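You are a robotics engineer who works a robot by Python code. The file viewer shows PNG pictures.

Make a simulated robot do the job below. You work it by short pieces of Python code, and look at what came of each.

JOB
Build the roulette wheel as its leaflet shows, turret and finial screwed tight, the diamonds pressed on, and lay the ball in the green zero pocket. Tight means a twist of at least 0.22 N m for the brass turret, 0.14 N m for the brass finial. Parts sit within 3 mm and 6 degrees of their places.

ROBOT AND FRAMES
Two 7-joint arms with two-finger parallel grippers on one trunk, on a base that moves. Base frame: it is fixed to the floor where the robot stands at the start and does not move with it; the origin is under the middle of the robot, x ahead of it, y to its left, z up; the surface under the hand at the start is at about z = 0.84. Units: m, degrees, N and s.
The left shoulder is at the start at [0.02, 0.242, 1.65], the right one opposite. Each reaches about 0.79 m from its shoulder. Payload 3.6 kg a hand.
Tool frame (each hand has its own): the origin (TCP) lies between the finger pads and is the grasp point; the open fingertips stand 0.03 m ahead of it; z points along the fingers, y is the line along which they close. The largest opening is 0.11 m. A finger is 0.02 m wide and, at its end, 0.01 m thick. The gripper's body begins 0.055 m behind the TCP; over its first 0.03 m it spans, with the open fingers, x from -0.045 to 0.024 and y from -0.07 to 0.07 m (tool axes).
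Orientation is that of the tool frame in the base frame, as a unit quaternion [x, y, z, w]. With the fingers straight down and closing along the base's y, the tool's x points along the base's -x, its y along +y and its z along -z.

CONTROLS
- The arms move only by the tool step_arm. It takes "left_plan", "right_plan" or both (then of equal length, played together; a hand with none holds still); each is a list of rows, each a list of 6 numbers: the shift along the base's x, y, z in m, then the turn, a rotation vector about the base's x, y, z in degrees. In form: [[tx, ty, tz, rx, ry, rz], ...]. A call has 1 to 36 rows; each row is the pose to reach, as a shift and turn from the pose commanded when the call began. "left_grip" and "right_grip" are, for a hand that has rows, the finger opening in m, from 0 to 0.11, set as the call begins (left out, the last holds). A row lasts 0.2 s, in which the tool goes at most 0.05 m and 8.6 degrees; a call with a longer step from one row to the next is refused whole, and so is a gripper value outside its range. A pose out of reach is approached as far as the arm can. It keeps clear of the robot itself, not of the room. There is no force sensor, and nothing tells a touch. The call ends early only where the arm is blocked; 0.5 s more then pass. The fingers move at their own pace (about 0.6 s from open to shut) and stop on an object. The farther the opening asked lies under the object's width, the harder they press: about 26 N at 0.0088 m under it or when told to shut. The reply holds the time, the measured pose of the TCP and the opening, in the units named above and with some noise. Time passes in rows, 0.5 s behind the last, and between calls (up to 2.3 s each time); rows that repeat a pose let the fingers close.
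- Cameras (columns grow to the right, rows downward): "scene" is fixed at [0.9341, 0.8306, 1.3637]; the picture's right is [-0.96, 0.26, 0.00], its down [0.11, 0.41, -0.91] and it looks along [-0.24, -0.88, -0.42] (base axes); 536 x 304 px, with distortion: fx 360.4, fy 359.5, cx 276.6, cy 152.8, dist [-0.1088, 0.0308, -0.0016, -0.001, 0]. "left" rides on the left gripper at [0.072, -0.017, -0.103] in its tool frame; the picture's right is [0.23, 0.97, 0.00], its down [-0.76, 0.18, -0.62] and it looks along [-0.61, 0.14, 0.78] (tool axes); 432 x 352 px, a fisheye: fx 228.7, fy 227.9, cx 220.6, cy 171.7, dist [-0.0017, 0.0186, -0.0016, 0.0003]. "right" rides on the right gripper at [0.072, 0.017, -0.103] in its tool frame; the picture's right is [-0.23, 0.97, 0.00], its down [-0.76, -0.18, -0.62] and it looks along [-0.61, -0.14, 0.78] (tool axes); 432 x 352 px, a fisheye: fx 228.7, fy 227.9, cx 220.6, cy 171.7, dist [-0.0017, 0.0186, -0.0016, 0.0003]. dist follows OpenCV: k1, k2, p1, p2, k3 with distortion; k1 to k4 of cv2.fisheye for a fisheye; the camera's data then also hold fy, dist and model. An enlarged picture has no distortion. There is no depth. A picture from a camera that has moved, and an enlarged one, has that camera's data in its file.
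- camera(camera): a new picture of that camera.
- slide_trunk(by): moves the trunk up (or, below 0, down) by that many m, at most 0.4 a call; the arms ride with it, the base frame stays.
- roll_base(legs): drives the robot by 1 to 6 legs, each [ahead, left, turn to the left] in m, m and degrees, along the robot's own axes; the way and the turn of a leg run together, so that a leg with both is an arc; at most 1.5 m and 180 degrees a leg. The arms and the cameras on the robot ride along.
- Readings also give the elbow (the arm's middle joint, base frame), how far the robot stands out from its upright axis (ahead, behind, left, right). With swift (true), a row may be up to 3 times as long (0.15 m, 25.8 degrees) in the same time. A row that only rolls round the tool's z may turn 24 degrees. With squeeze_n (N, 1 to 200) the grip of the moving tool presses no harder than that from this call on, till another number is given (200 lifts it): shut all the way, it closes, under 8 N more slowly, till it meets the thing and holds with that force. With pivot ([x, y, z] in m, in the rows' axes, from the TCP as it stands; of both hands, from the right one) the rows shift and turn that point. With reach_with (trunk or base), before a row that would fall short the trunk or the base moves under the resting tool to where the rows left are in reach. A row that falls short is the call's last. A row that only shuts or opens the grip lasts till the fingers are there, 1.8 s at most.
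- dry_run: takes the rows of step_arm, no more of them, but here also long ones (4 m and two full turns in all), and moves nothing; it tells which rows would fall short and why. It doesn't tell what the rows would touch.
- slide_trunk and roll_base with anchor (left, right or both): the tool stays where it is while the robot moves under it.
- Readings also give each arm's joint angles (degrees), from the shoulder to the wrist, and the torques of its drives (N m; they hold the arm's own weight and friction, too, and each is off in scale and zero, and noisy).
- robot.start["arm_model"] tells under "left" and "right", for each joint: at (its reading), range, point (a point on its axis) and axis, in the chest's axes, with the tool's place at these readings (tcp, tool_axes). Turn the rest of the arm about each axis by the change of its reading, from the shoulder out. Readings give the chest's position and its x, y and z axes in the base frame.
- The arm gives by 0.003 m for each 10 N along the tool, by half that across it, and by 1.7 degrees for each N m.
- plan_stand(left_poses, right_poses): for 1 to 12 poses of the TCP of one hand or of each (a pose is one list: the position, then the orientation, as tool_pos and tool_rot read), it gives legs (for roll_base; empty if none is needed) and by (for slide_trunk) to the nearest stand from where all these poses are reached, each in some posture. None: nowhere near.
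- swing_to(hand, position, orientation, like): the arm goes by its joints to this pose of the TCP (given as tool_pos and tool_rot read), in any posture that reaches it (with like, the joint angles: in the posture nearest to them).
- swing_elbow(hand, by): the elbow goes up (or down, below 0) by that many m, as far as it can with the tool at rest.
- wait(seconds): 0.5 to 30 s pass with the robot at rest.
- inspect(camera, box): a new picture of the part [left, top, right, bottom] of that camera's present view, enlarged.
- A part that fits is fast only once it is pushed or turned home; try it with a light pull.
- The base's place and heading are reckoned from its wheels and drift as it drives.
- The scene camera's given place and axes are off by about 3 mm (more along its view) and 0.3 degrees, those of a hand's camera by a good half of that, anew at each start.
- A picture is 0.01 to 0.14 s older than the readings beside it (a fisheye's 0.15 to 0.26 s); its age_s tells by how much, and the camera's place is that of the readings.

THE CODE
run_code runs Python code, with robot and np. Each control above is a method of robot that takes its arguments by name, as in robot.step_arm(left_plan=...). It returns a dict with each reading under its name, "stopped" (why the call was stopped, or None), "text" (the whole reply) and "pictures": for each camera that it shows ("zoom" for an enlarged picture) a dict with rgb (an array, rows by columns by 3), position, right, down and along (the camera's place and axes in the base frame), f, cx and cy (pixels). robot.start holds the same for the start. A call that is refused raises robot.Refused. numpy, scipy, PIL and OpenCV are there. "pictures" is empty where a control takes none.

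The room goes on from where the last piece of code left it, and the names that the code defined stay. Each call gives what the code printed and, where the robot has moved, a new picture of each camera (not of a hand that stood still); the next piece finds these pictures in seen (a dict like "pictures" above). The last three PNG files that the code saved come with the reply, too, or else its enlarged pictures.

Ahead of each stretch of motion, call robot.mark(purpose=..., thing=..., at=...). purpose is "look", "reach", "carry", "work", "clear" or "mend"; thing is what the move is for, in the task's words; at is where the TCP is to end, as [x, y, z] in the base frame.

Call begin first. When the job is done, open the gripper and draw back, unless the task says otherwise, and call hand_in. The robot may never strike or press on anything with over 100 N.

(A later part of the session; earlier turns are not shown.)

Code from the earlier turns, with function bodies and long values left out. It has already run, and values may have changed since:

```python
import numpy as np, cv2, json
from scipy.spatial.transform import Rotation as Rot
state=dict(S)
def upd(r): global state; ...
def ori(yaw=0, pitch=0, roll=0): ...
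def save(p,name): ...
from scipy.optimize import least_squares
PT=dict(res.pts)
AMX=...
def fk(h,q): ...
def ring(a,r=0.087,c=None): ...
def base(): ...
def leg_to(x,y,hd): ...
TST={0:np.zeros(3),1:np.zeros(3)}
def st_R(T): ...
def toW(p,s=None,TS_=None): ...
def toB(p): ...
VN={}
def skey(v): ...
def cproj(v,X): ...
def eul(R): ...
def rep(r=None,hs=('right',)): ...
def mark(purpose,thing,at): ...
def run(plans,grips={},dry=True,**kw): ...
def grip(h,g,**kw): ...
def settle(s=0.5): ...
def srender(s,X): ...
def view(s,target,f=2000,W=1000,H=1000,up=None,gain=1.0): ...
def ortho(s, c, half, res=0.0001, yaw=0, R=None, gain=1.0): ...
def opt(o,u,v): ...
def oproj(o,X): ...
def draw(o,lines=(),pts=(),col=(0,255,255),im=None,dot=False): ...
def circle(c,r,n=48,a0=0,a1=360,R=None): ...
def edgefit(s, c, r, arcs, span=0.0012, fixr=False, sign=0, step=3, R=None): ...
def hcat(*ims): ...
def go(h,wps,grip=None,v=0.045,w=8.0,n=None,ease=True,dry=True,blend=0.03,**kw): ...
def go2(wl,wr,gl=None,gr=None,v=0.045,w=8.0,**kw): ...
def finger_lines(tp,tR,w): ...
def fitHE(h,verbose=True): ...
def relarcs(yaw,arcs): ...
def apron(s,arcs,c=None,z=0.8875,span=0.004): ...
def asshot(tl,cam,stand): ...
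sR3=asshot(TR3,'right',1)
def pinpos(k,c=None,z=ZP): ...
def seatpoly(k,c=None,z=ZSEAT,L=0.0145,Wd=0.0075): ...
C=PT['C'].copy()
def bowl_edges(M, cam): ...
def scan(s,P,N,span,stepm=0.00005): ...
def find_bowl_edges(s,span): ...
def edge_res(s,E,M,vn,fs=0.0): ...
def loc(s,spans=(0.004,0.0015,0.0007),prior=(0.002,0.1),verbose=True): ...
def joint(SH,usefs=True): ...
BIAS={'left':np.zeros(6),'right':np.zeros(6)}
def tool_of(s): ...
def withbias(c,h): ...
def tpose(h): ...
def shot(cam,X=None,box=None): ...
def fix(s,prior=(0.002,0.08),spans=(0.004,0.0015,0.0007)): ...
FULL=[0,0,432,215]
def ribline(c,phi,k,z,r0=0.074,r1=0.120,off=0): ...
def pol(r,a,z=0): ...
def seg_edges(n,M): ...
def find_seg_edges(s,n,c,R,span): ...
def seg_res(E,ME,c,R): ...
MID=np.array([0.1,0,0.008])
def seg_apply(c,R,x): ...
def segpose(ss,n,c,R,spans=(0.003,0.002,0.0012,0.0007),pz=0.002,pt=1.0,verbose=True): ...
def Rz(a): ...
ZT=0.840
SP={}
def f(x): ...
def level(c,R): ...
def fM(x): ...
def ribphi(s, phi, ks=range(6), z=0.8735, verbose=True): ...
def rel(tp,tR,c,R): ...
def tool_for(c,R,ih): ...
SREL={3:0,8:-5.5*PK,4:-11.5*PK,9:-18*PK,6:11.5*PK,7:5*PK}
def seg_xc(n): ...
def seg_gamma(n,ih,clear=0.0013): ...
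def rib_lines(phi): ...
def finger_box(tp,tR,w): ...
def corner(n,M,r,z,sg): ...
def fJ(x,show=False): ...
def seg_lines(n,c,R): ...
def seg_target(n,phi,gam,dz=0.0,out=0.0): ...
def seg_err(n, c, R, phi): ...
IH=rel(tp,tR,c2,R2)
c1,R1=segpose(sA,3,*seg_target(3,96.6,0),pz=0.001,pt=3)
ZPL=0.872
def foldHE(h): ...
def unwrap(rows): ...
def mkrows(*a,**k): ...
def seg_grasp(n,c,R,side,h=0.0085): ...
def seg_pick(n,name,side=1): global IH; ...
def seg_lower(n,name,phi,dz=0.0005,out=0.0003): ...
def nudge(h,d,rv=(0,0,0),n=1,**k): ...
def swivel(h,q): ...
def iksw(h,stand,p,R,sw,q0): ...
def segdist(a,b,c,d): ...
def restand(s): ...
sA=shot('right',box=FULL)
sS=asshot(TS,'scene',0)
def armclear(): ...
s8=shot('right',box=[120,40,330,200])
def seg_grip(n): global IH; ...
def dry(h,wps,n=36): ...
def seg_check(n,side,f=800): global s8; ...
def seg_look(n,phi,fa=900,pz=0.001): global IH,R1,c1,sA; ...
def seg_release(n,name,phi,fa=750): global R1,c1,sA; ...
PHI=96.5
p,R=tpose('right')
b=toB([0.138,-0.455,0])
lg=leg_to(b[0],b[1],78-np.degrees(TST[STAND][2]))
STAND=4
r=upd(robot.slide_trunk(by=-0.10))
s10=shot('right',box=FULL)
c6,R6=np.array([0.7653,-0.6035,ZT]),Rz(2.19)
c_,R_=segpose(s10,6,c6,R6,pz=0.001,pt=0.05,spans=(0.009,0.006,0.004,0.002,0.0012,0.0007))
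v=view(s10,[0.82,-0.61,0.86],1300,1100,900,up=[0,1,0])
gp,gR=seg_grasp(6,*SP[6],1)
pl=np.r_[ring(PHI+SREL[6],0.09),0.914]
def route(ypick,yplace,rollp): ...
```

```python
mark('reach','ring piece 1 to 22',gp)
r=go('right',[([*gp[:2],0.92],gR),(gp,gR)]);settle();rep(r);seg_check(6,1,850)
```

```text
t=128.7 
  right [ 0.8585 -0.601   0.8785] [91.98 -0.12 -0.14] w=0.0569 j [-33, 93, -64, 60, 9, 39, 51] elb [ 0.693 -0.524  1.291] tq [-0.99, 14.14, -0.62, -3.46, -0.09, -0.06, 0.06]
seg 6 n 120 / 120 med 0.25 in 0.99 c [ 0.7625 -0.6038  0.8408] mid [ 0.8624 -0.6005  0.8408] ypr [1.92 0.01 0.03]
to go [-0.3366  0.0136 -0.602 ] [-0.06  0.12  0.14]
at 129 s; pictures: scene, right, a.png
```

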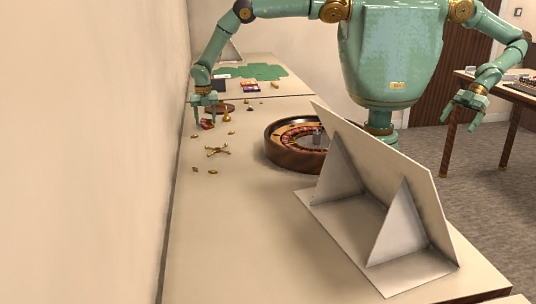

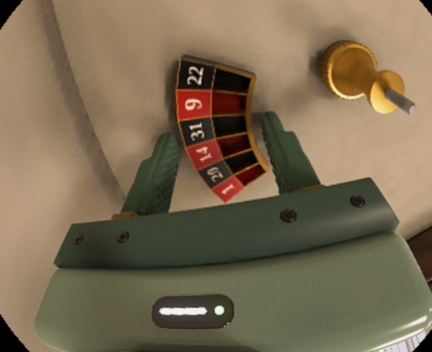

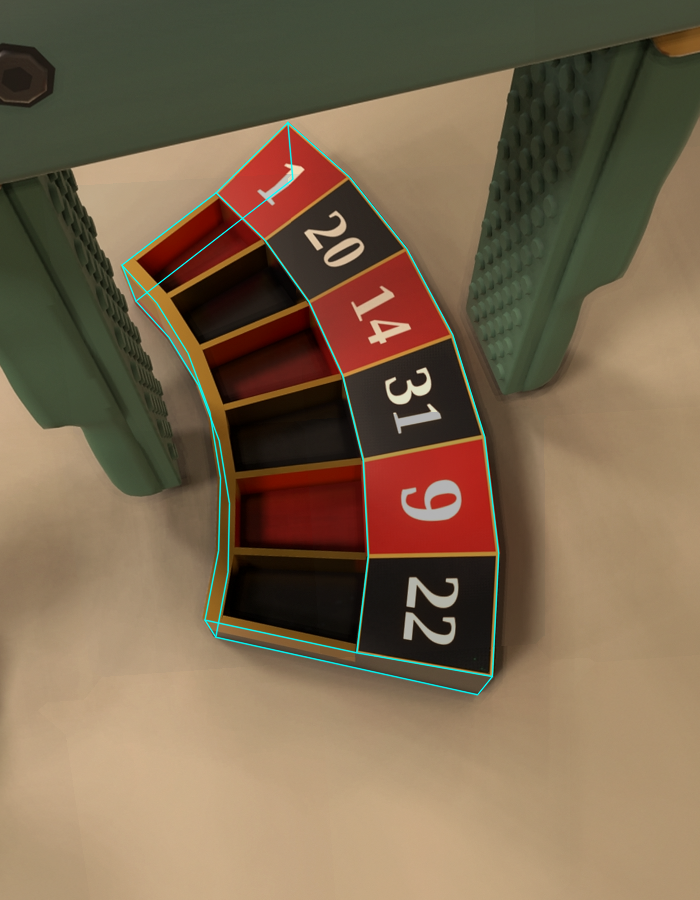

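```python
seg_grip(6)
GAM=seg_gamma(6,IH);hp,hR=tool_for(*seg_target(6,PHI,GAM,0.021),IH);print(hp,eul(hR))
p,R=tpose('right')
mark('carry','ring piece 1 to 22',hp)
wps=[([*p[:2],0.97],R),([0.73,-0.46,0.99],ori(160)),([0.57,-0.32,0.99],ori(230)),([*hp[:2],hp[2]+0.045],hR),(hp,hR)]
rows=mkrows('right',wps,blend=0.03);print(len(rows))
r=run({'right':rows});settle();rep(r)
sA=shot('right',box=FULL);restand(sA);seg_look(6,PHI,fa=750)
```

```text
t=130.2 
  right [ 0.8589 -0.6009  0.8784] [92.02 -0.14 -0.12] w=0.0445 j [-33, 93, -64, 60, 9, 39, 52] elb [ 0.689 -0.528  1.294] tq [-0.73, 13.5, -0.55, -3.38, -0.07, -0.09, 0.09]
seg 6 n 120 / 120 med 0.26 in 1.00 c [ 0.7631 -0.6038  0.8413] mid [ 0.863  -0.6004  0.8406] ypr [1.97 0.41 0.15]
fingertips in piece frame [95.8498 -0.4158  7.929 ] gamma 8.4
[ 0.4346 -0.2768  0.9347] [-61.6   -0.3   -8.93]
32
t=137.7 
  right [ 0.4348 -0.2749  0.9356] [-61.7   -0.18  -9.  ] w=0.0445 j [-67, 141, 14, 135, 60, -34, -109] elb [ 0.622 -0.267  1.363] tq [11.33, 2.16, 2.67, 1.97, -0.09, 0.07, 0.09]
stand 4 [2.2882 0.8251] 0.98 dz -0.0005
loc right n [46, 39, 25] med 0.24 in 0.98 dW [ 0.1274  0.0223 -0.4422] rot [ 0.01  0.03 -0.02]
  tool [ 0.4363 -0.2755  0.9351] [-61.7   -0.2   -9.02]
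loc right n [45, 40, 25] med 0.24 in 0.98 dW [ 0.1249  0.0382 -0.4437] rot [ 0.    0.03 -0.02]
  tool [ 0.4363 -0.2755  0.9351] [-61.7   -0.2   -9.02]
seg 6 n 120 / 120 med 0.29 in 0.96 c [ 0.5148 -0.2335  0.8838] mid [ 0.4277 -0.2804  0.8985] ypr [-151.68   -8.48    0.08]
ribs []
  corners off (in-,in+,out-,out+): [[-2.1, -0.4, 21.4], [-2.1, -0.4, 21.5], [-2.6, -0.4, 27.0], [-2.5, -0.4, 27.2]]
at 138 s; pictures: scene, right, a.png
```

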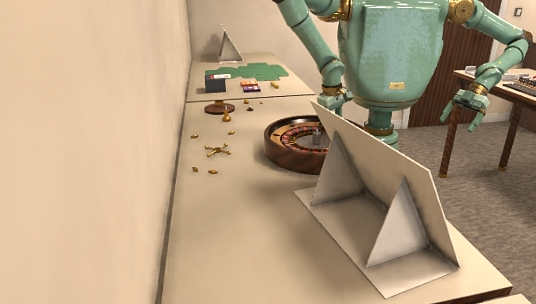

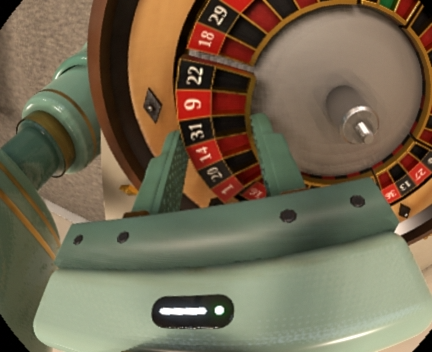

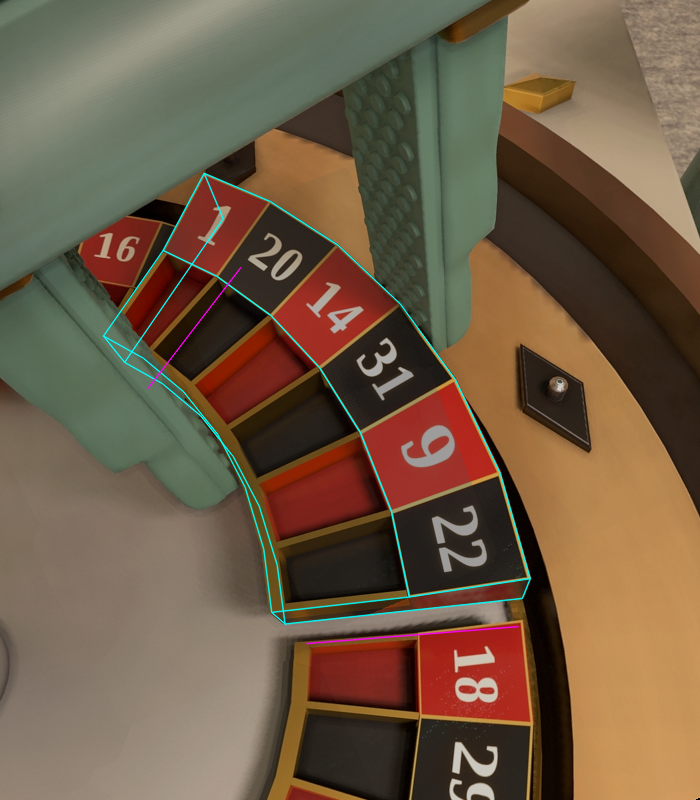

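```python
for n in(7,9): c_,R_=segpose(sA,n,*seg_target(n,PHI,0),pz=0.0003,pt=0.1);seg_err(n,c_,R_,PHI)
seg_lower(6,'ring piece 1 to 22',PHI,out=0.0003);seg_look(6,PHI,fa=750)
```

```text
seg 7 n 81 / 140 med 0.48 in 0.96 c [ 0.5138 -0.2347  0.8721] mid [ 0.4319 -0.1773  0.8721] ypr [144.96   0.     0.01]
  corners off (in-,in+,out-,out+): [[-0.4, 0.1, 0.1], [-0.1, 0.1, 0.1], [-0.5, -0.1, 0.1], [-0.0, -0.1, 0.1]]
seg 9 n 19 / 180 med 0.17 in 1.00 c [ 0.5147 -0.2348  0.872 ] mid [ 0.5343 -0.3329  0.872 ] ypr [-78.74   0.     0.  ]
  corners off (in-,in+,out-,out+): [[0.5, 0.8, -0.0], [0.7, 0.8, -0.0], [0.5, 0.8, -0.0], [0.8, 0.8, -0.0]]
Traceback (most recent call last):
  File "code72", line 2, in <module>
    seg_lower(6,'ring piece 1 to 22',PHI,out=0.0003);seg_look(6,PHI,fa=750)
    ~~~~~~~~~^^^^^^^^^^^^^^^^^^^^^^^^^^^^^^^^^^^^^^^
  File "code49", line 4, in seg_lower
    r=go('right',[([*gp[:2],p[2]-0.004],gR),(gp,gR)],v=0.007,blend=0.002);settle();rep(r);print('aim',gp,eul(gR),GAM)
  File "code23", line 23, in go
    return run({h:mkrows(h,wps,v,w,n,ease,blend)},{h:grip},dry,**kw)
  File "code21", line 23, in run
    if 'every row is in reach' not in d: raise RuntimeError('dry run: '+d)
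                                         ^^^^^^^^^^^^^^^^^^^^^^^^^^^^^^^^^
RuntimeError: dry run: right hand would fall short: row 2, 3, 4 (row 2: joint 1, 2 at its end (1 is at the shoulder); short by 0.006 m and 0.0 degrees; another posture of the arm reaches the last pose; with reach_with the robot looks for a place from which the rows are in reach)
at 138 s; pictures: scene
```

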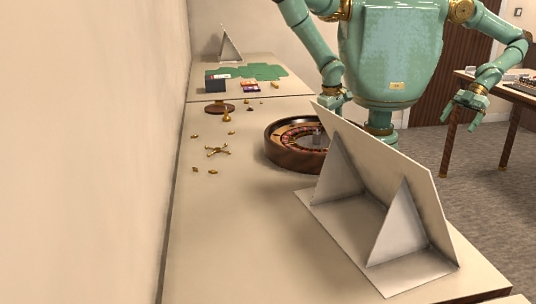

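```python
def chestT():
    return np.array(state['chest position']),np.array(state['chest axes']).T
def tochestW(p,R):
    c,A=chestT();U,_,Vt=np.linalg.svd(A);A=U@Vt;return A.T@(toB(p)-c),A.T@st_R(TST[STAND]).T@R.as_matrix()
def scan_null(h,p,R,q0,rng=range(-40,41,5),dc=(0,0,0)):
    pc,Rc=tochestW(np.array(p)-dc,R);sw0=swivel(h,q0);out=[]
    for sgn in(1,-1):
        q=np.array(q0,float)
        for d in sorted([x for x in rng if x*sgn>=0],key=abs):
            f=lambda q:np.r_[(fk(h,q)[0]-pc)*1000,Rot.from_matrix(Rc@fk(h,q)[1].T).as_rotvec()*300,(swivel(h,q)-sw0-d+180)%360-180]
            q=least_squares(f,q).x;out.append((round(sw0+d),q.round()))
    return sorted(out,key=lambda x:x[0])
gp,gR=tool_for(*seg_target(6,PHI,seg_gamma(6,IH),0.0005,0.0003),IH)
for dc in[(0,0,0),(0,0,-0.03),(0,0.03,0),(0,-0.04,0)]:
    print(dc)
    for sw,q in scan_null('right',gp,gR,state['right_joint angles'],range(-10,31,10),dc): print('  ',sw,q)
print(state['right_joint angles'],state['trunk travel left (down, up)'])
```

```text
(0, 0, 0)
   135 [ -76.  133.   23.  132.   65.  -42. -115.]
   145 [ -72.  142.   15.  132.   57.  -34. -106.]
   145 [ -72.  142.   15.  132.   57.  -34. -106.]
   155 [-69. 150.   9. 132.  44. -26. -93.]
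   165 [-68. 159.   4. 132.  23. -21. -70.]
   175 [-68. 168.  -1. 132.  -3. -20. -39.]
(0, 0, -0.03)
   135 [ -68.  133.   20.  137.   70.  -43. -117.]
   145 [ -65.  141.   13.  137.   62.  -34. -109.]
   145 [ -65.  141.   13.  137.   62.  -34. -109.]
   155 [-63. 150.   8. 137.  49. -25. -97.]
   165 [-62. 159.   3. 137.  27. -19. -74.]
   175 [-62. 168.  -2. 137.  -4. -18. -39.]
(0, 0.03, 0)
   135 [ -77.  130.   21.  136.   58.  -46. -110.]
   145 [ -73.  138.   14.  136.   49.  -38. -100.]
   145 [ -73.  138.   14.  136.   49.  -38. -100.]
   155 [-71. 147.   8. 136.  36. -32. -86.]
   165 [-70. 156.   3. 136.  20. -28. -66.]
   175 [-70. 165.  -2. 136.   1. -27. -43.]
(0, -0.04, 0)
   135 [ -75.  137.   25.  126.   76.  -39. -124.]
   145 [ -71.  145.   18.  126.   70.  -30. -118.]
   145 [ -71.  145.   18.  126.   70.  -30. -118.]
   155 [ -68.  154.   11.  126.   60.  -21. -108.]
   165 [-67. 162.   6. 126.  36. -13. -83.]
   175 [-66. 171.   1. 126. -12. -11. -32.]
[-66.7, 141.1, 13.7, 135.1, 60.5, -33.6, -109.3] [-0.421, 0.342]
at 138 s; pictures: none, as the robot has not moved
```

```python
mark('carry','ring piece 1 to 22',gp)
r=upd(robot.slide_trunk(by=-0.032,anchor='right'));print(r['stopped']);settle();rep(r);print(state['chest position'],state['chest axes'])
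seg_look(6,PHI,fa=750)
gp,gR=tool_for(*seg_target(6,PHI,seg_gamma(6,IH),0.0005,0.0003),IH);p,R=tpose('right')
print(robot.dry_run(right_plan=mkrows('right',[([*gp[:2],p[2]-0.004],gR),(gp,gR)],v=0.007,blend=0.002))['text'])
```

```text
None
t=139.5 
  right [ 0.4363 -0.2752  0.9351] [-61.68  -0.2   -9.  ] w=0.0445 j [-57, 142, 10, 140, 63, -33, -110] elb [ 0.618 -0.27   1.366] tq [10.3, 2.08, 2.67, 1.71, -0.12, 0.06, 0.09]
[0.1399, -0.4212, 1.276] [[0.2232, 0.9715, -0.0799], [-0.9746, 0.2239, 0.0], [0.0179, 0.0778, 0.9968]]
loc right n [46, 39, 26] med 0.23 in 0.97 dW [ 0.1758  0.0043 -0.4159] rot [ 0.02  0.03 -0.  ]
  tool [ 0.4363 -0.2752  0.9351] [-61.67  -0.21  -9.  ]
seg 6 n 120 / 120 med 0.29 in 0.96 c [ 0.5148 -0.2331  0.8838] mid [ 0.4277 -0.2801  0.8985] ypr [-151.64   -8.46    0.06]
ribs []
  corners off (in-,in+,out-,out+): [[-2.3, -0.7, 21.4], [-2.2, -0.7, 21.5], [-2.7, -0.7, 27.0], [-2.6, -0.7, 27.2]]
every row is in reach
at 139 s; pictures: scene, left, a.png
```

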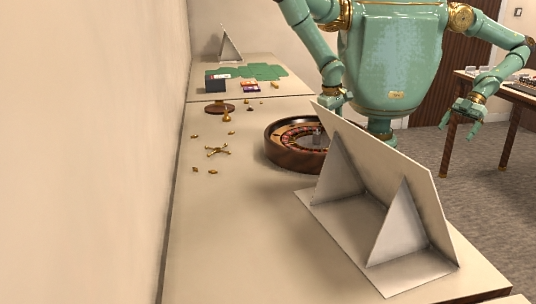

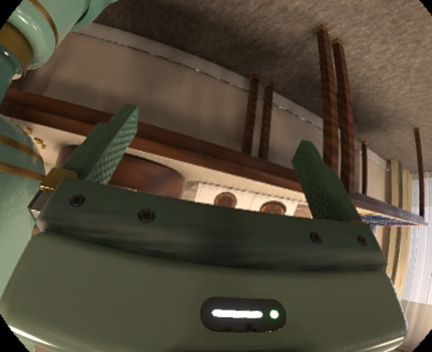

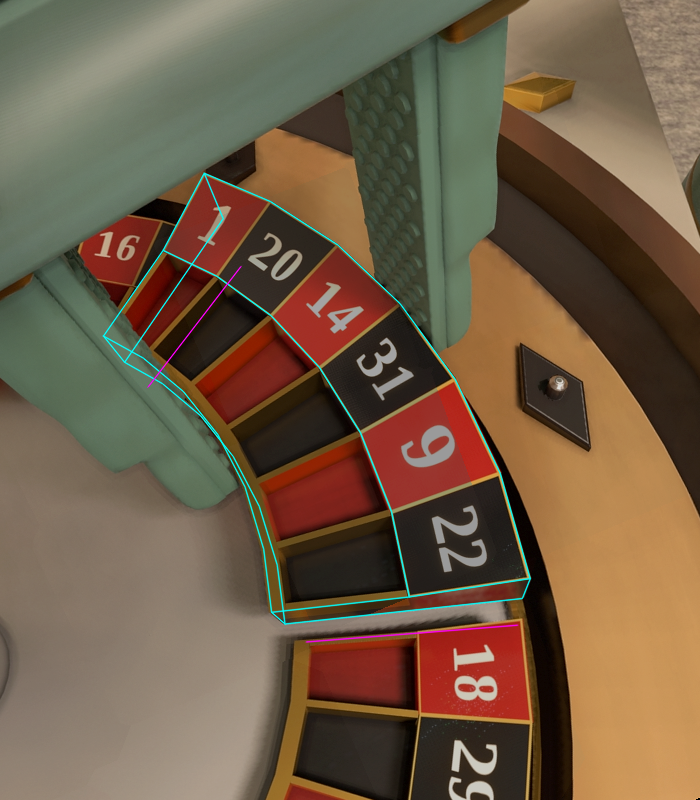

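```python
seg_lower(6,'ring piece 1 to 22',PHI,out=0.0002);seg_look(6,PHI,fa=750)
```

```text
t=141.2 
  right [ 0.4351 -0.2778  0.9133] [-61.72  -0.14  -8.94] w=0.0445 j [-65, 138, 15, 138, 62, -37, -109] elb [ 0.629 -0.274  1.335] tq [10.47, 2.33, 2.72, 1.92, -0.14, 0.02, 0.07]
aim [ 0.4345 -0.277   0.9142] [-61.65  -0.27  -8.94] 8.4
loc right n [40, 35, 24] med 0.24 in 0.99 dW [-0.2812  0.3351  0.6401] rot [ 0.12  0.08 -0.01]
  tool [ 0.4345 -0.2772  0.9142] [-61.73  -0.25  -8.93]
seg 6 n 119 / 120 med 0.29 in 0.96 c [ 0.513  -0.2352  0.8629] mid [ 0.4259 -0.2821  0.8775] ypr [-151.69   -8.42    0.05]
ribs []
  corners off (in-,in+,out-,out+): [[0.3, 0.3, 0.5], [0.4, 0.3, 0.5], [-0.2, 0.3, 6.1], [-0.0, 0.3, 6.2]]
at 141 s; pictures: scene, right, a.png
```

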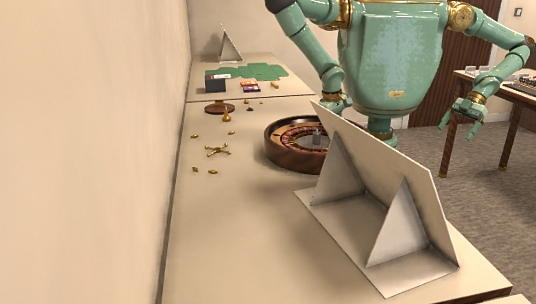

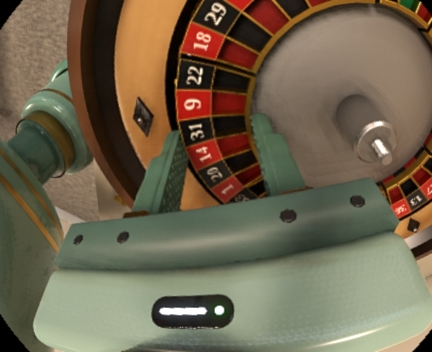

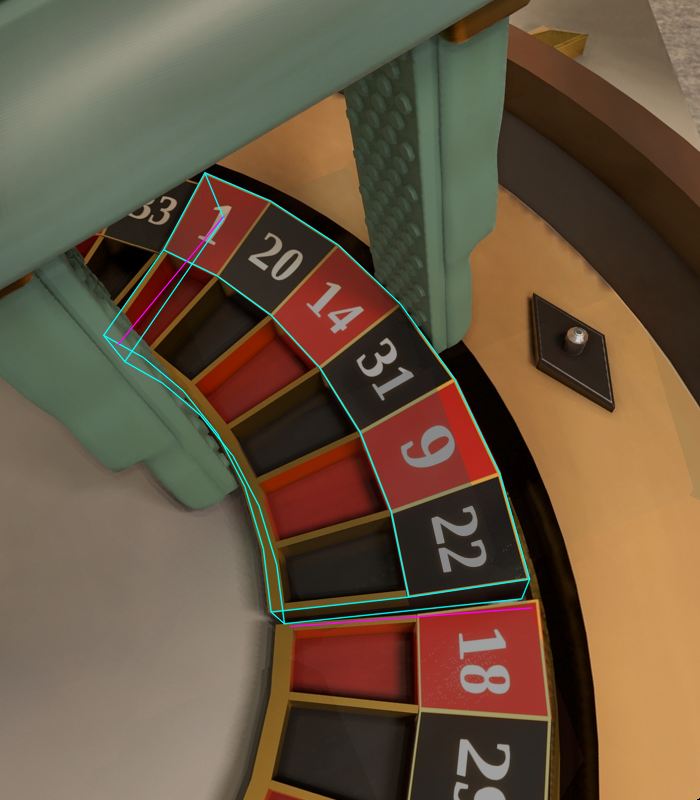

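```python
seg_release(6,'ring piece 1 to 22',PHI)
cc=PT['cone'];print(cc)
print('collar outer',edgefit(sR3,cc,0.0205,[(0,360)],span=0.002),'inner',edgefit(sR3,cc,0.0145,[(0,360)],span=0.002))
print('disc top edge',edgefit(sR3,[*cc[:2],0.853],0.071,[(-110,0)],span=0.004))
v=view(sS,[*cc[:2],0.86],7000,800,500)
save(draw(v,[circle(cc,0.0205),circle([*cc[:2],0.8665],0.0205),circle([*cc[:2],0.852],0.071),circle([*cc[:2],0.840],0.071)],dot=True),'a.png')
def ikW(h,p,R,sw,q0):
    pc,Rc=tochestW(p,R);m=AMX[h]
    def f(q):
        t,Rm,_,_=fk(h,q);return np.r_[(t-pc)*1000,Rot.from_matrix(Rc@Rm.T).as_rotvec()*300,((swivel(h,q)-sw+180)%360-180)*0.02]
    s=least_squares(f,np.clip(q0,m['rg'][:,0]+2,m['rg'][:,1]-2),bounds=(m['rg'][:,0]+1,m['rg'][:,1]-1));return s.x,np.linalg.norm(s.fun[:6])
def fkW(h,q):
    c,A=chestT();t,Rm,P,_=fk(h,q);return toW(c+A@t),Rot.from_matrix(st_R(TST[STAND])@A@Rm),np.array([toW(c+A@x) for x in P])
qa,e=ikW('right',[0.50,-0.31,1.0],ori(-70),140,state['right_joint angles']);print(qa.round(),e)
qb,e=ikW('right',[*cc[:2],1.0],ori(90),65,[-50,30,70,65,85,-95,-60]);print(qb.round(),e)
for t in np.linspace(0,1,9):
    p,R,P=fkW('right',qa+(qb-qa)*t);print(p.round(3),eul(R),P[3].round(2))
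```

```text
loc right n [43, 33, 24] med 0.25 in 0.99 dW [-0.3682  0.3548  0.5624] rot [ 0.12  0.06 -0.01]
  tool [ 0.4345 -0.277   0.9139] [-61.73  -0.23  -8.94]
ribs []
seg 6 n 113 / 120 med 0.26 in 0.99 c [ 0.5143 -0.2342  0.8729] mid [ 0.4264 -0.2818  0.8723] ypr [-151.59    0.32    0.08]
  corners off (in-,in+,out-,out+): [[-0.6, 0.2, 0.4], [-0.6, 0.2, 0.5], [-0.6, 0.2, 0.2], [-0.6, 0.2, 0.3]]
phi by piece -263.4774277385039
[ 0.7812 -0.7924  0.8825]
collar outer (array([ 0.7814, -0.7906,  0.8825]), np.float64(0.02100950920544066), 0.039, 0.98) inner (array([ 0.7814, -0.7907,  0.8825]), np.float64(0.01453569774108903), 0.04, 0.98)
disc top edge (array([ 0.781 , -0.7901,  0.853 ]), np.float64(0.07144088298143121), 0.044, 1.0)
[ -36.  146.  -13.  143.   68.  -21. -120.] 33.882962627952296
[ -63.   27.   92.   70.  106. -116.  -58.] 5.154770289485922e-12
[ 0.516 -0.289  0.988] [-69.96   1.77  -2.78] [ 0.6  -0.31  1.45]
[ 0.527 -0.211  0.977] [-82.86  -8.36  -1.26] [ 0.65 -0.35  1.41]
[ 0.569 -0.15   0.987] [-102.22  -16.79   -2.92] [ 0.68 -0.39  1.36]
[ 0.649 -0.129  1.004] [-127.37  -21.01   -7.61] [ 0.7  -0.45  1.31]
[ 0.75  -0.168  1.016] [-155.76  -19.76  -12.51] [ 0.69 -0.51  1.26]
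[ 0.842 -0.272  1.015] [175.37 -14.4  -14.26] [ 0.67 -0.58  1.22]
[ 0.891 -0.431  1.004] [146.84  -7.85 -11.81] [ 0.63 -0.64  1.2 ]
[ 0.873 -0.616  0.996] [118.35  -2.69  -6.32] [ 0.57 -0.69  1.18]
[ 0.781 -0.792  1.   ] [90. -0.  0.] [ 0.5  -0.73  1.18]
at 142 s; pictures: scene, right, b.png, a.png
```

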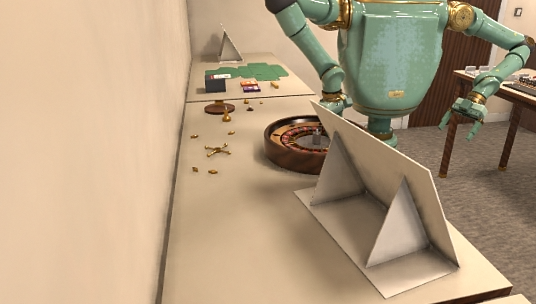

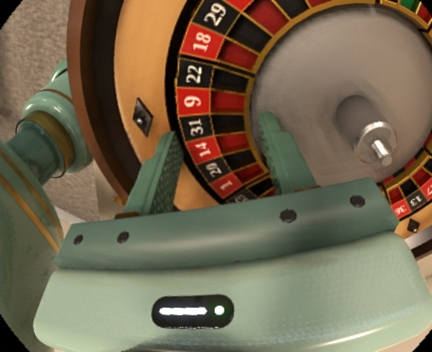

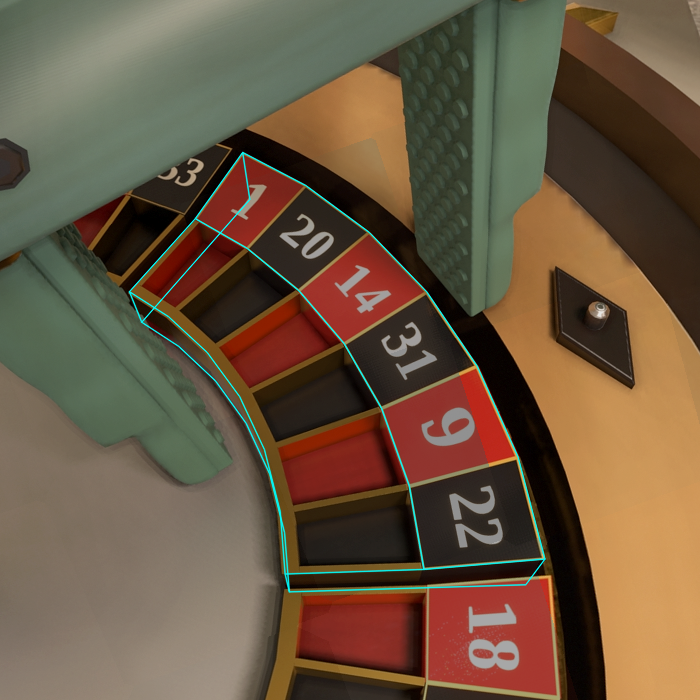

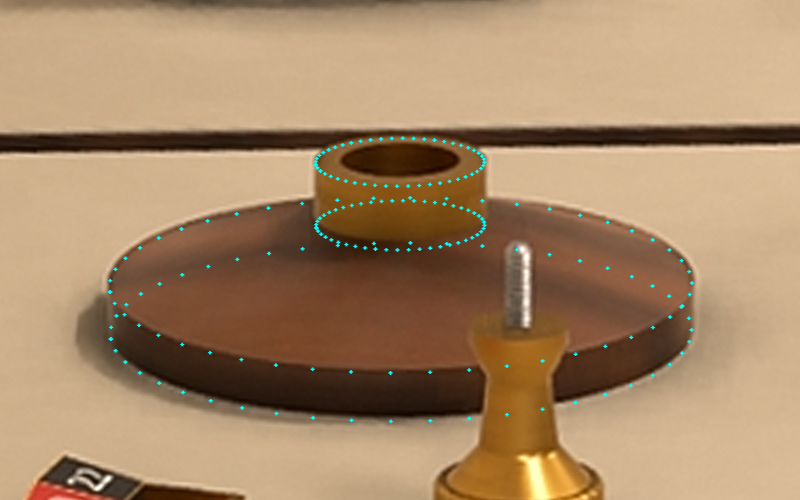

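```python
CN=np.array([0.7814,-0.7915])
p,R=tpose('right');e0=eul(R)
wps=[([0.447,-0.268,0.968],R),([0.56,-0.30,0.985],ori(268,0,-4)),([0.72,-0.50,0.985],ori(215)),([*CN,0.96],ori(170)),([*CN,0.935],ori(170))]
rows=mkrows('right',wps,blend=0.03);print(len(rows))
mark('reach','cone',[*CN,0.935])
r=run({'right':rows},{'right':0.058});settle();BIAS['right']=np.zeros(6);rep(r);armclear()
s11=shot('right',box=FULL)
e=edgefit(s11,[*CN,0.8825],0.021,relarcs(170,[(-80,80)]),span=0.004);e2=edgefit(s11,[*CN,0.8825],0.01453,[(0,360)],span=0.004);print(e,e2)
o=ortho(s11,[*CN,0.8825],0.035,0.0001,yaw=170);save(draw(o,[circle(e2[0],e2[1]),circle(e2[0],0.021)],dot=True),'a.png')
```

```text
22
t=147.6 
  right [ 0.781  -0.7919  0.9338] [170.17   0.11   0.22] w=0.0576 j [-38, 89, -106, 65, 56, 72, -85] elb [ 0.687 -0.552  1.257] tq [-6.37, 12.51, -4.92, -1.39, -0.13, -0.07, 0.07]
swivel -121 elbow [ 0.6845 -0.5521  1.2568] wrist [ 0.7805 -0.7917  1.1259] axis to leaflet 0.538
(array([ 0.7819, -0.792 ,  0.8825]), np.float64(0.020813097794767626), 0.034, 0.96) (array([ 0.7819, -0.792 ,  0.8825]), np.float64(0.01449548612768449), 0.039, 1.0)
at 148 s; pictures: scene, right, a.png
```

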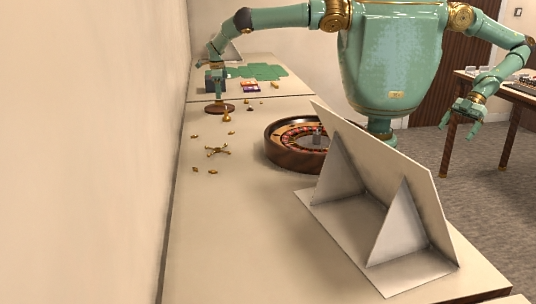

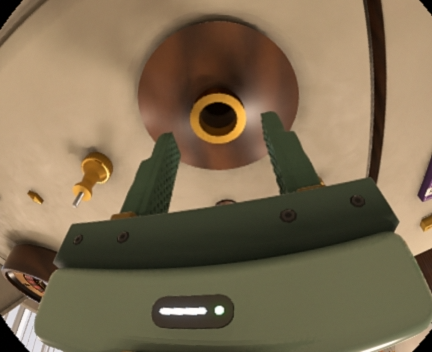

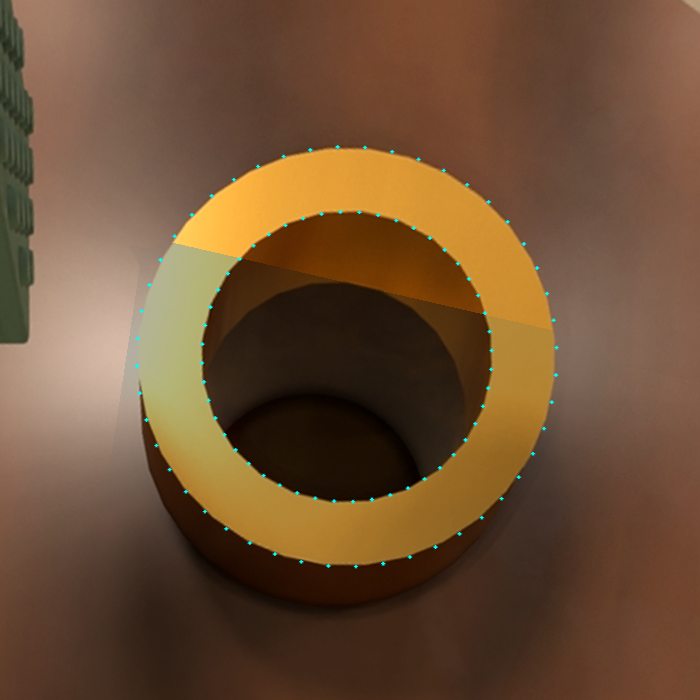

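```python
def simswing(h,qa,qb,n=9,pr=True):
    ps=[];tl=[]
    for t in np.linspace(0,1,n):
        p,R,P=fkW(h,qa+(qb-qa)*t);ps.append(p);tl.append(np.degrees(np.arccos(-R.apply([0,0,1])[2])))
        if pr: print('   ',p.round(3),'tilt %.0f yaw %.0f'%(tl[-1],eul(R)[0]),P[3].round(2))
    return np.array(ps),np.array(tl)
q0=np.array(state['right_joint angles'])
qa,e=ikW('right',[*CN,1.0],ori(170),-121,q0);print(qa.round(),e)
for sw in(70,90,105):
  for seed in([15,58,-35,125,95,-115,0],[15,58,-35,125,-60,115,0],[15,58,-35,125,160,115,0]):
    qb,e=ikW('right',[*C[:2],1.0],ori(200),sw,seed);ps,tl=simswing('right',qa,qb,pr=False);print(sw,qb.round(),'e %.0f'%e,'tilt %.0f'%tl.max(),'min',ps.min(0).round(2),'max',ps.max(0).round(2))
print('from the bowl to the turret')
for sw0 in(120,140):
    qa2,e=ikW('right',[*C[:2],1.0],ori(200),sw0,[-50,115,-20,125,40,-30,0]);print(qa2.round(),e)
    qb,e=ikW('right',[0.77,-0.635,1.0],ori(150),70,[-49,26,63,81,83,-95,-100]);print(qb.round(),e);simswing('right',qa2,qb,7)
```

```text
[ -11.   97. -137.   70.   51.   78.  -88.] 3.0028904489603166e-13
70 [  11.   66.  -17.  138.  111. -127.  -27.] e 0 tilt 25 min [ 0.48 -0.79  0.75] max [ 0.78 -0.23  1.  ]
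70 [  11.   66.  -17.  138. -159.  127.   63.] e 0 tilt 103 min [ 0.42 -0.79  0.91] max [ 0.78 -0.23  1.  ]
70 [  5.  48.  -3. 138. 163. 163.  25.] e 4 tilt 77 min [ 0.51 -0.79  0.85] max [ 0.78 -0.23  1.  ]
90 [  52.   80.  -65.  138.  104. -101.  -34.] e 0 tilt 18 min [ 0.51 -0.79  0.77] max [ 0.78 -0.23  1.  ]
90 [  52.   80.  -65.  138. -139.  101.   84.] e 0 tilt 89 min [ 0.45 -0.79  0.91] max [ 0.78 -0.23  1.  ]
90 [  5.  48.  -3. 138. 163. 163.  25.] e 4 tilt 77 min [ 0.51 -0.79  0.85] max [ 0.78 -0.23  1.  ]
105 [ 120.   77. -139.  138.  100.  -83.  -37.] e 0 tilt 19 min [ 0.51 -0.79  0.77] max [ 0.78 -0.23  1.  ]
105 [ 120.   77. -139.  138. -128.   83.   95.] e 0 tilt 83 min [ 0.44 -0.79  0.9 ] max [ 0.78 -0.23  1.  ]
105 [  5.  48.  -3. 138. 163. 163.  25.] e 4 tilt 77 min [ 0.51 -0.79  0.85] max [ 0.78 -0.23  1.  ]
from the bowl to the turret
[-40. 115.  16. 138.  96. -65. -40.] 2.279149873112303e-13
[ -64.   27.   82.  100.  110. -117.  -86.] 2.1004435192250716e-13
    [ 0.514 -0.234  1.   ] tilt 0 yaw -160 [ 0.68 -0.4   1.36]
    [ 0.55  -0.205  1.005] tilt 6 yaw -163 [ 0.7  -0.45  1.3 ]
    [ 0.613 -0.208  1.01 ] tilt 10 yaw -170 [ 0.69 -0.51  1.26]
    [ 0.688 -0.253  1.008] tilt 11 yaw -178 [ 0.67 -0.58  1.22]
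    [ 0.753 -0.346  1.001] tilt 9 yaw 172 [ 0.63 -0.64  1.19]
    [ 0.787 -0.479  0.995] tilt 5 yaw 161 [ 0.57 -0.69  1.18]
    [ 0.77  -0.635  1.   ] tilt 0 yaw 150 [ 0.5  -0.73  1.17]
[-35. 133.   3. 138.  92. -43. -41.] 3.2286824996777814e-13
[ -64.   27.   82.  100.  110. -117.  -86.] 2.1004435192250716e-13
    [ 0.514 -0.234  1.   ] tilt 0 yaw -160 [ 0.64 -0.35  1.42]
    [ 0.525 -0.191  1.001] tilt 8 yaw -160 [ 0.68 -0.4   1.36]
    [ 0.577 -0.174  1.009] tilt 13 yaw -165 [ 0.7  -0.46  1.29]
    [ 0.658 -0.205  1.01 ] tilt 15 yaw -174 [ 0.69 -0.54  1.24]
    [ 0.741 -0.298  1.003] tilt 13 yaw 175 [ 0.65 -0.61  1.2 ]
    [ 0.789 -0.449  0.994] tilt 7 yaw 163 [ 0.58 -0.68  1.18]
code78:4: RuntimeWarning: invalid value encountered in arccos
  p,R,P=fkW(h,qa+(qb-qa)*t);ps.append(p);tl.append(np.degrees(np.arccos(-R.apply([0,0,1])[2])))
    [ 0.77  -0.635  1.   ] tilt nan yaw 150 [ 0.5  -0.73  1.17]
at 148 s; pictures: none, as the robot has not moved
```

```python
gp=np.array([0.7819,-0.7920,0.8995])
print(dry('right',[(gp,ori(170)),([*gp[:2],0.995],ori(170)),([0.66,-0.48,0.998],ori(200)),([*C[:2],0.998],ori(230)),([*C[:2],0.93],ori(230)),([*C[:2],1.0],ori(230))]))
mark('reach','cone',gp)
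r=go('right',[(gp,ori(170))],v=0.03);r=grip('right',0.0);settle();rep(r)
s12=shot('right',box=[150,70,290,200]);tp,tR=s12['tool']
e2=edgefit(s12,[*gp[:2],0.8825],0.0145,[(0,360)],span=0.003);print(e2,tR.inv().apply(e2[0]-tp))
save(view(s12,tp+tR.apply([0,0,0.02]),1200,700,600),'a.png')
```

```text
right hand would fall short: row 25, 26, 27, 28, 29, 30, 31, 32, 33, 34, 35, 36 (row 25: joint 2, 4, 7 at its end (1 is at the shoulder); short by 0.012 m and 1.0 degrees; another posture of the arm reaches the last pose; with reach_with the robot looks for a place from which the rows are in reach)
t=150.6 
  right [ 0.7825 -0.7919  0.9008] [169.77  -0.04  -0.24] w=0.0414 j [-36, 84, -104, 59, 56, 69, -81] elb [ 0.676 -0.566  1.235] tq [-6.34, 12.29, -4.22, -1.47, -0.08, -0.13, 0.09]
(array([ 0.7819, -0.7919,  0.8825]), np.float64(0.014541021803390428), 0.039, 1.0) [-0.0005  0.0002  0.0183]
at 151 s; pictures: scene, right, a.png
```

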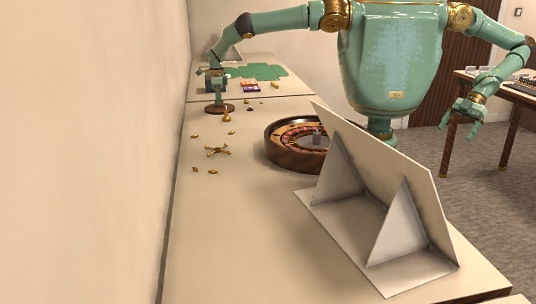

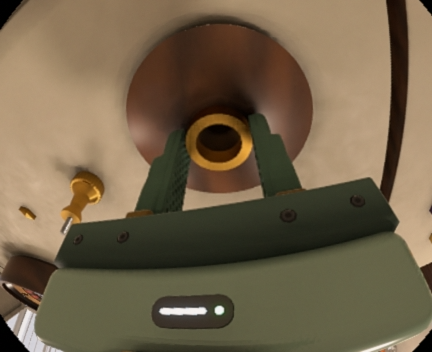

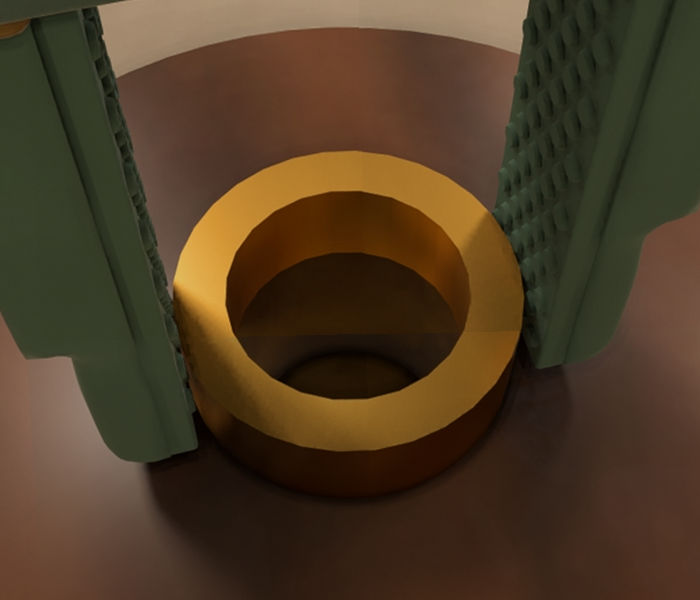

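```python
p,R=tpose('right')
def short(t): return 'ok' if 'every row' in t else t[t.find('('):t.find(';')]
for via in([0.66,-0.48],[0.80,-0.50],[0.82,-0.38]):
    for y in(60,110,170,200):
        w_=[([*p[:2],0.995],R),([*via,0.998],ori((170+y)/2)),([*C[:2],0.998],ori(y)),([*C[:2],0.93],ori(y)),([*C[:2],1.0],ori(y))]
        print(via,y,short(dry('right',w_)))
```

```text
[0.66, -0.48] 60 (row 25: joint 2, 4 at its end (1 is at the shoulder)
[0.66, -0.48] 110 (row 25: joint 2, 4, 5 at its end (1 is at the shoulder)
[0.66, -0.48] 170 (row 25: joint 2, 4 at its end (1 is at the shoulder)
[0.66, -0.48] 200 (row 25: joint 2, 4 at its end (1 is at the shoulder)
[0.8, -0.5] 60 ok
[0.8, -0.5] 110 ok
[0.8, -0.5] 170 ok
[0.8, -0.5] 200 ok
[0.82, -0.38] 60 (row 28: joint 2, 7 at its end (1 is at the shoulder)
[0.82, -0.38] 110 (row 29: joint 2, 7 at its end (1 is at the shoulder)
[0.82, -0.38] 170 ok
[0.82, -0.38] 200 ok
at 151 s; pictures: scene
```

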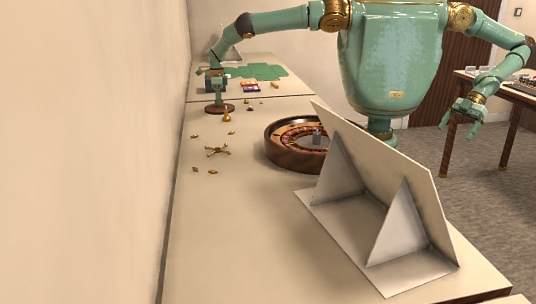

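```python
IHc=tR.inv().apply(e2[0]-tp);HC=0.0425
def at_center(ih,R,z): 
    off=R.apply(ih);return np.array([C[0]-off[0],C[1]-off[1],z-off[2]])
Rt=ori(175);hp=at_center(IHc,Rt,0.914+HC);print(hp)
mark('carry','cone',hp)
r=go('right',[([*p[:2],0.99],R),([0.80,-0.50,0.998],ori(172)),([C[0]+0.015,C[1]-0.014,0.998],Rt),(hp,Rt)],blend=0.04);settle();rep(r)
sA=fix(shot('right',box=FULL));tp,tR=sA['tool']
c_=tp+tR.apply(IHc);e2=edgefit(sA,c_,0.01454,[(0,360)],span=0.002);print('collar',e2,(e2[0]-C)[:2]*1000)
e3=edgefit(sA,c_-[0,0,0.0305],0.0715,relarcs(175,[(70,150),(-150,-70)]),span=0.002);print('disc',e3,(e3[0]-C)[:2]*1000)
sB=shot('scene',[[*C[:2],0.87],[*C[:2],0.97],[C[0]+0.08,C[1],0.9]]);VN[skey(sB)]=VN[skey(sS)]
vb=view(sB,[*C[:2],0.925],6000,800,600,gain=1.3)
save(hcat(view(sA,c_,900,700,600)['rgb'],draw(vb,[circle(e2[0],0.021),circle(e2[0]-[0,0,HC],0.0715,72),circle([*C[:2],ZPL],0.014,16)],dot=True)),'a.png')
```

```text
[ 0.5142 -0.2343  0.9748]
t=155.6 
  right [ 0.515  -0.2333  0.9741] [175.32   0.17   0.29] w=0.0414 j [-42, 131, 6, 136, 86, -44, -13] elb [ 0.65  -0.339  1.398] tq [10.63, 5.61, 3.73, 0.37, -0.13, -0.07, 0.05]
loc right n [90, 102, 48] med 0.41 in 0.98 dW [-1.3638 -0.4454  0.3011] rot [-0.02 -0.03  0.08]
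  tool [ 0.5136 -0.2339  0.9744] [175.4    0.14   0.31]
collar (array([ 0.5132, -0.2342,  0.9561]), np.float64(0.014676575218740365), 0.084, 0.97) [-0.5234  0.2025]
disc (array([ 0.5116, -0.2342,  0.9256]), np.float64(0.0714688167703481), 0.101, 0.78) [-2.1284  0.1349]
at 156 s; pictures: scene, right, a.png
```

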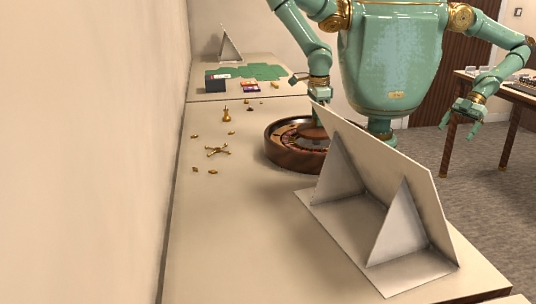

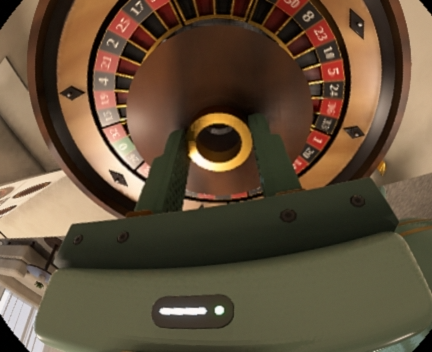

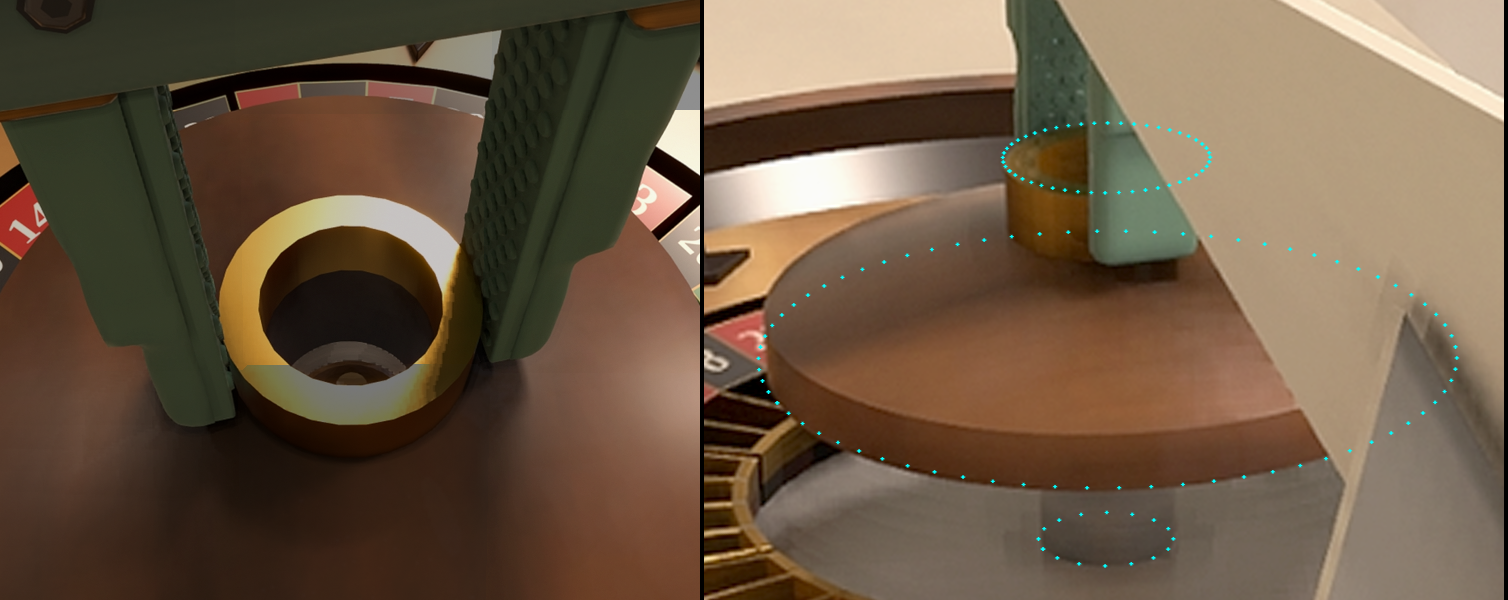

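```python
gp=tp+[0.0009,-0.0002,ZPL+HC-e2[0][2]-0.0004]
mark('carry','cone',gp)
r=go('right',[([*gp[:2],tp[2]-0.002],ori(175)),(gp,ori(175))],v=0.009,blend=0.001);settle();rep(r);print(gp)
sA=fix(shot('right',box=FULL));tp,tR=sA['tool']
c_=tp+tR.apply(IHc);e2=edgefit(sA,c_,0.01454,[(0,360)],span=0.001);print('collar',e2,(e2[0]-C)[:2]*1000)
sB=shot('scene',[[*C[:2],0.87],[*C[:2],0.97],[C[0]+0.08,C[1],0.9]]);VN[skey(sB)]=VN[skey(sS)]
vb=view(sB,[*C[:2],0.9],6000,800,600,gain=1.3)
save(hcat(view(sA,c_,900,700,600)['rgb'],draw(vb,[circle([*C[:2],ZPL+HC],0.021),circle([*C[:2],ZPL+0.0125],0.0715,72)],dot=True)),'a.png')
```

```text
t=157.6 
  right [ 0.5144 -0.2348  0.9336] [174.96   0.07  -0.18] w=0.0413 j [-53, 130, 10, 132, 76, -43, -6] elb [ 0.659 -0.322  1.363] tq [10.38, 3.81, 3.38, 0.77, -0.1, -0.15, 0.09]
[ 0.5145 -0.2341  0.9324]
loc right n [85, 76, 59] med 0.50 in 1.00 dW [-1.3109 -0.0832 -0.3429] rot [-0.05 -0.17  0.03]
  tool [ 0.5147 -0.2344  0.9328] [174.91  -0.07  -0.17]
collar (array([ 0.5143, -0.2345,  0.9145]), np.float64(0.014542416692723449), 0.024, 1.0) [ 0.5887 -0.1216]
at 158 s; pictures: scene, right, a.png
```

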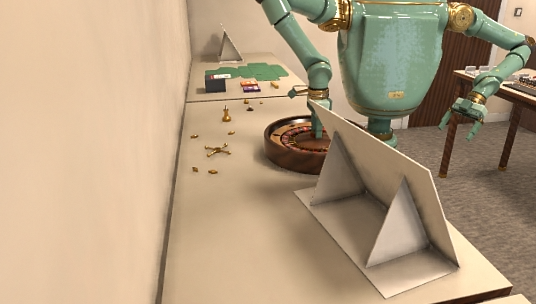

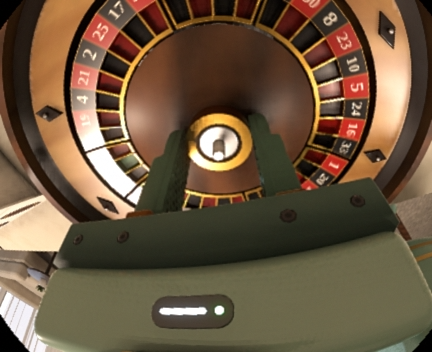

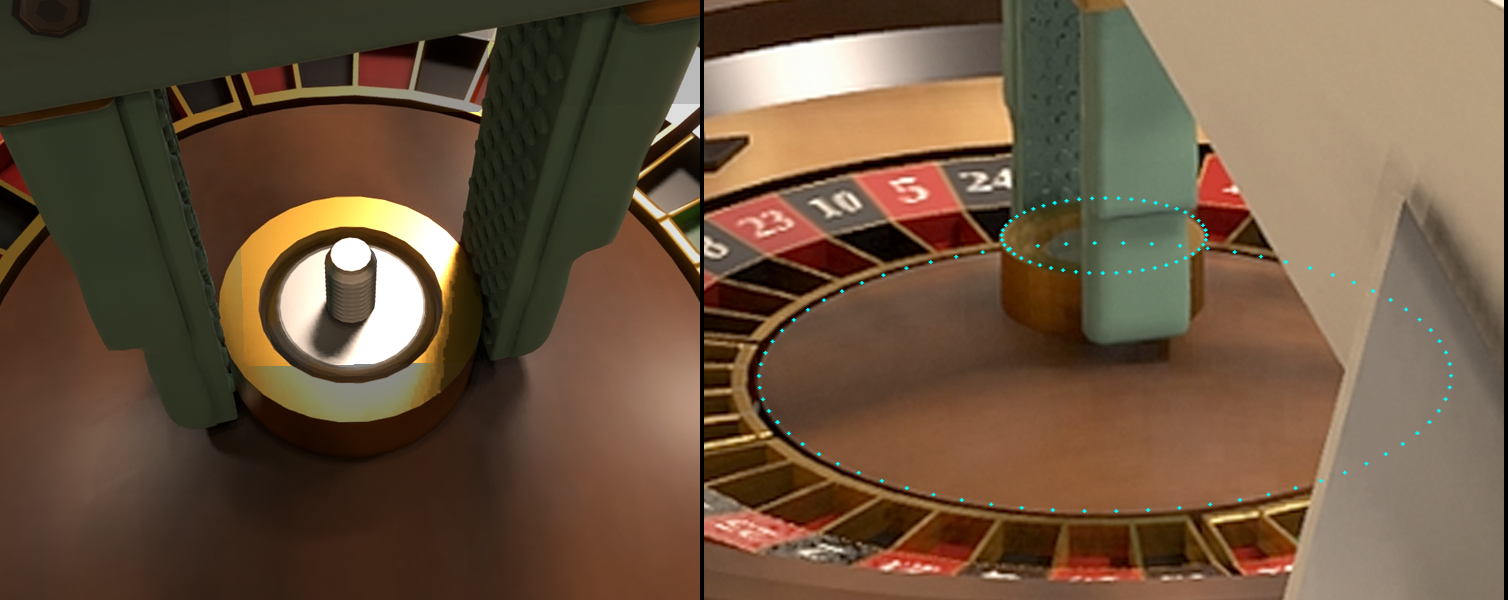

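```python
mark('clear','cone',tp)
r=grip('right',0.054);settle();rep(r)
sA=fix(shot('right',box=FULL));tp,tR=sA['tool']
print('collar',edgefit(sA,[*C[:2],0.914],0.01454,[(0,360)],span=0.001),edgefit(sA,[*C[:2],0.913],0.01454,[(0,360)],span=0.001))
for z in(0.924,0.925,0.926): print('stud',edgefit(sA,[*C[:2],z],0.003,[(0,360)],span=0.001,step=6))
T_=PT['tur'];print(T_)
v=view(sS,[*T_[:2],0.875],11000,520,760);VN[skey(sS)]
L=[circle([*T_[:2],z],r_,24) for z,r_ in[(0.840,0.0185),(0.852,0.0185),(0.891,0.011),(0.9092,0.0025)]]
v2=view(s8,[*T_[:2],0.875],1100,760,760)
save(hcat(draw(v,L,dot=True),view(sA,[*C[:2],0.917],2600,600,760)['rgb']),'a.png')
```

```text
t=158.6 
  right [ 0.5147 -0.2362  0.932 ] [174.91  -0.11  -0.18] w=0.0541 j [-53, 130, 10, 132, 76, -43, -6] elb [ 0.658 -0.321  1.362] tq [10.19, 3.72, 3.46, 0.83, -0.1, -0.07, 0.05]
loc right n [83, 75, 59] med 0.48 in 1.00 dW [-1.3944  0.9807  0.0795] rot [-0.06 -0.13  0.03]
  tool [ 0.5146 -0.2352  0.9324] [174.91  -0.06  -0.16]
collar (array([ 0.514 , -0.2344,  0.914 ]), np.float64(0.01458736521650387), 0.027, 1.0) (array([ 0.5134, -0.2342,  0.913 ]), np.float64(0.014705725009330671), 0.026, 1.0)
stud (array([ 0.5133, -0.2341,  0.924 ]), np.float64(0.004052144580315213), 0.056, 0.77)
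stud (array([ 0.513, -0.234,  0.925]), np.float64(0.0033424623808311514), 0.087, 0.63)
stud (array([ 0.5133, -0.2341,  0.926 ]), np.float64(0.003012784887548805), 0.02, 1.0)
[ 0.7701 -0.634   0.9095]
at 159 s; pictures: scene, right, a.png
```

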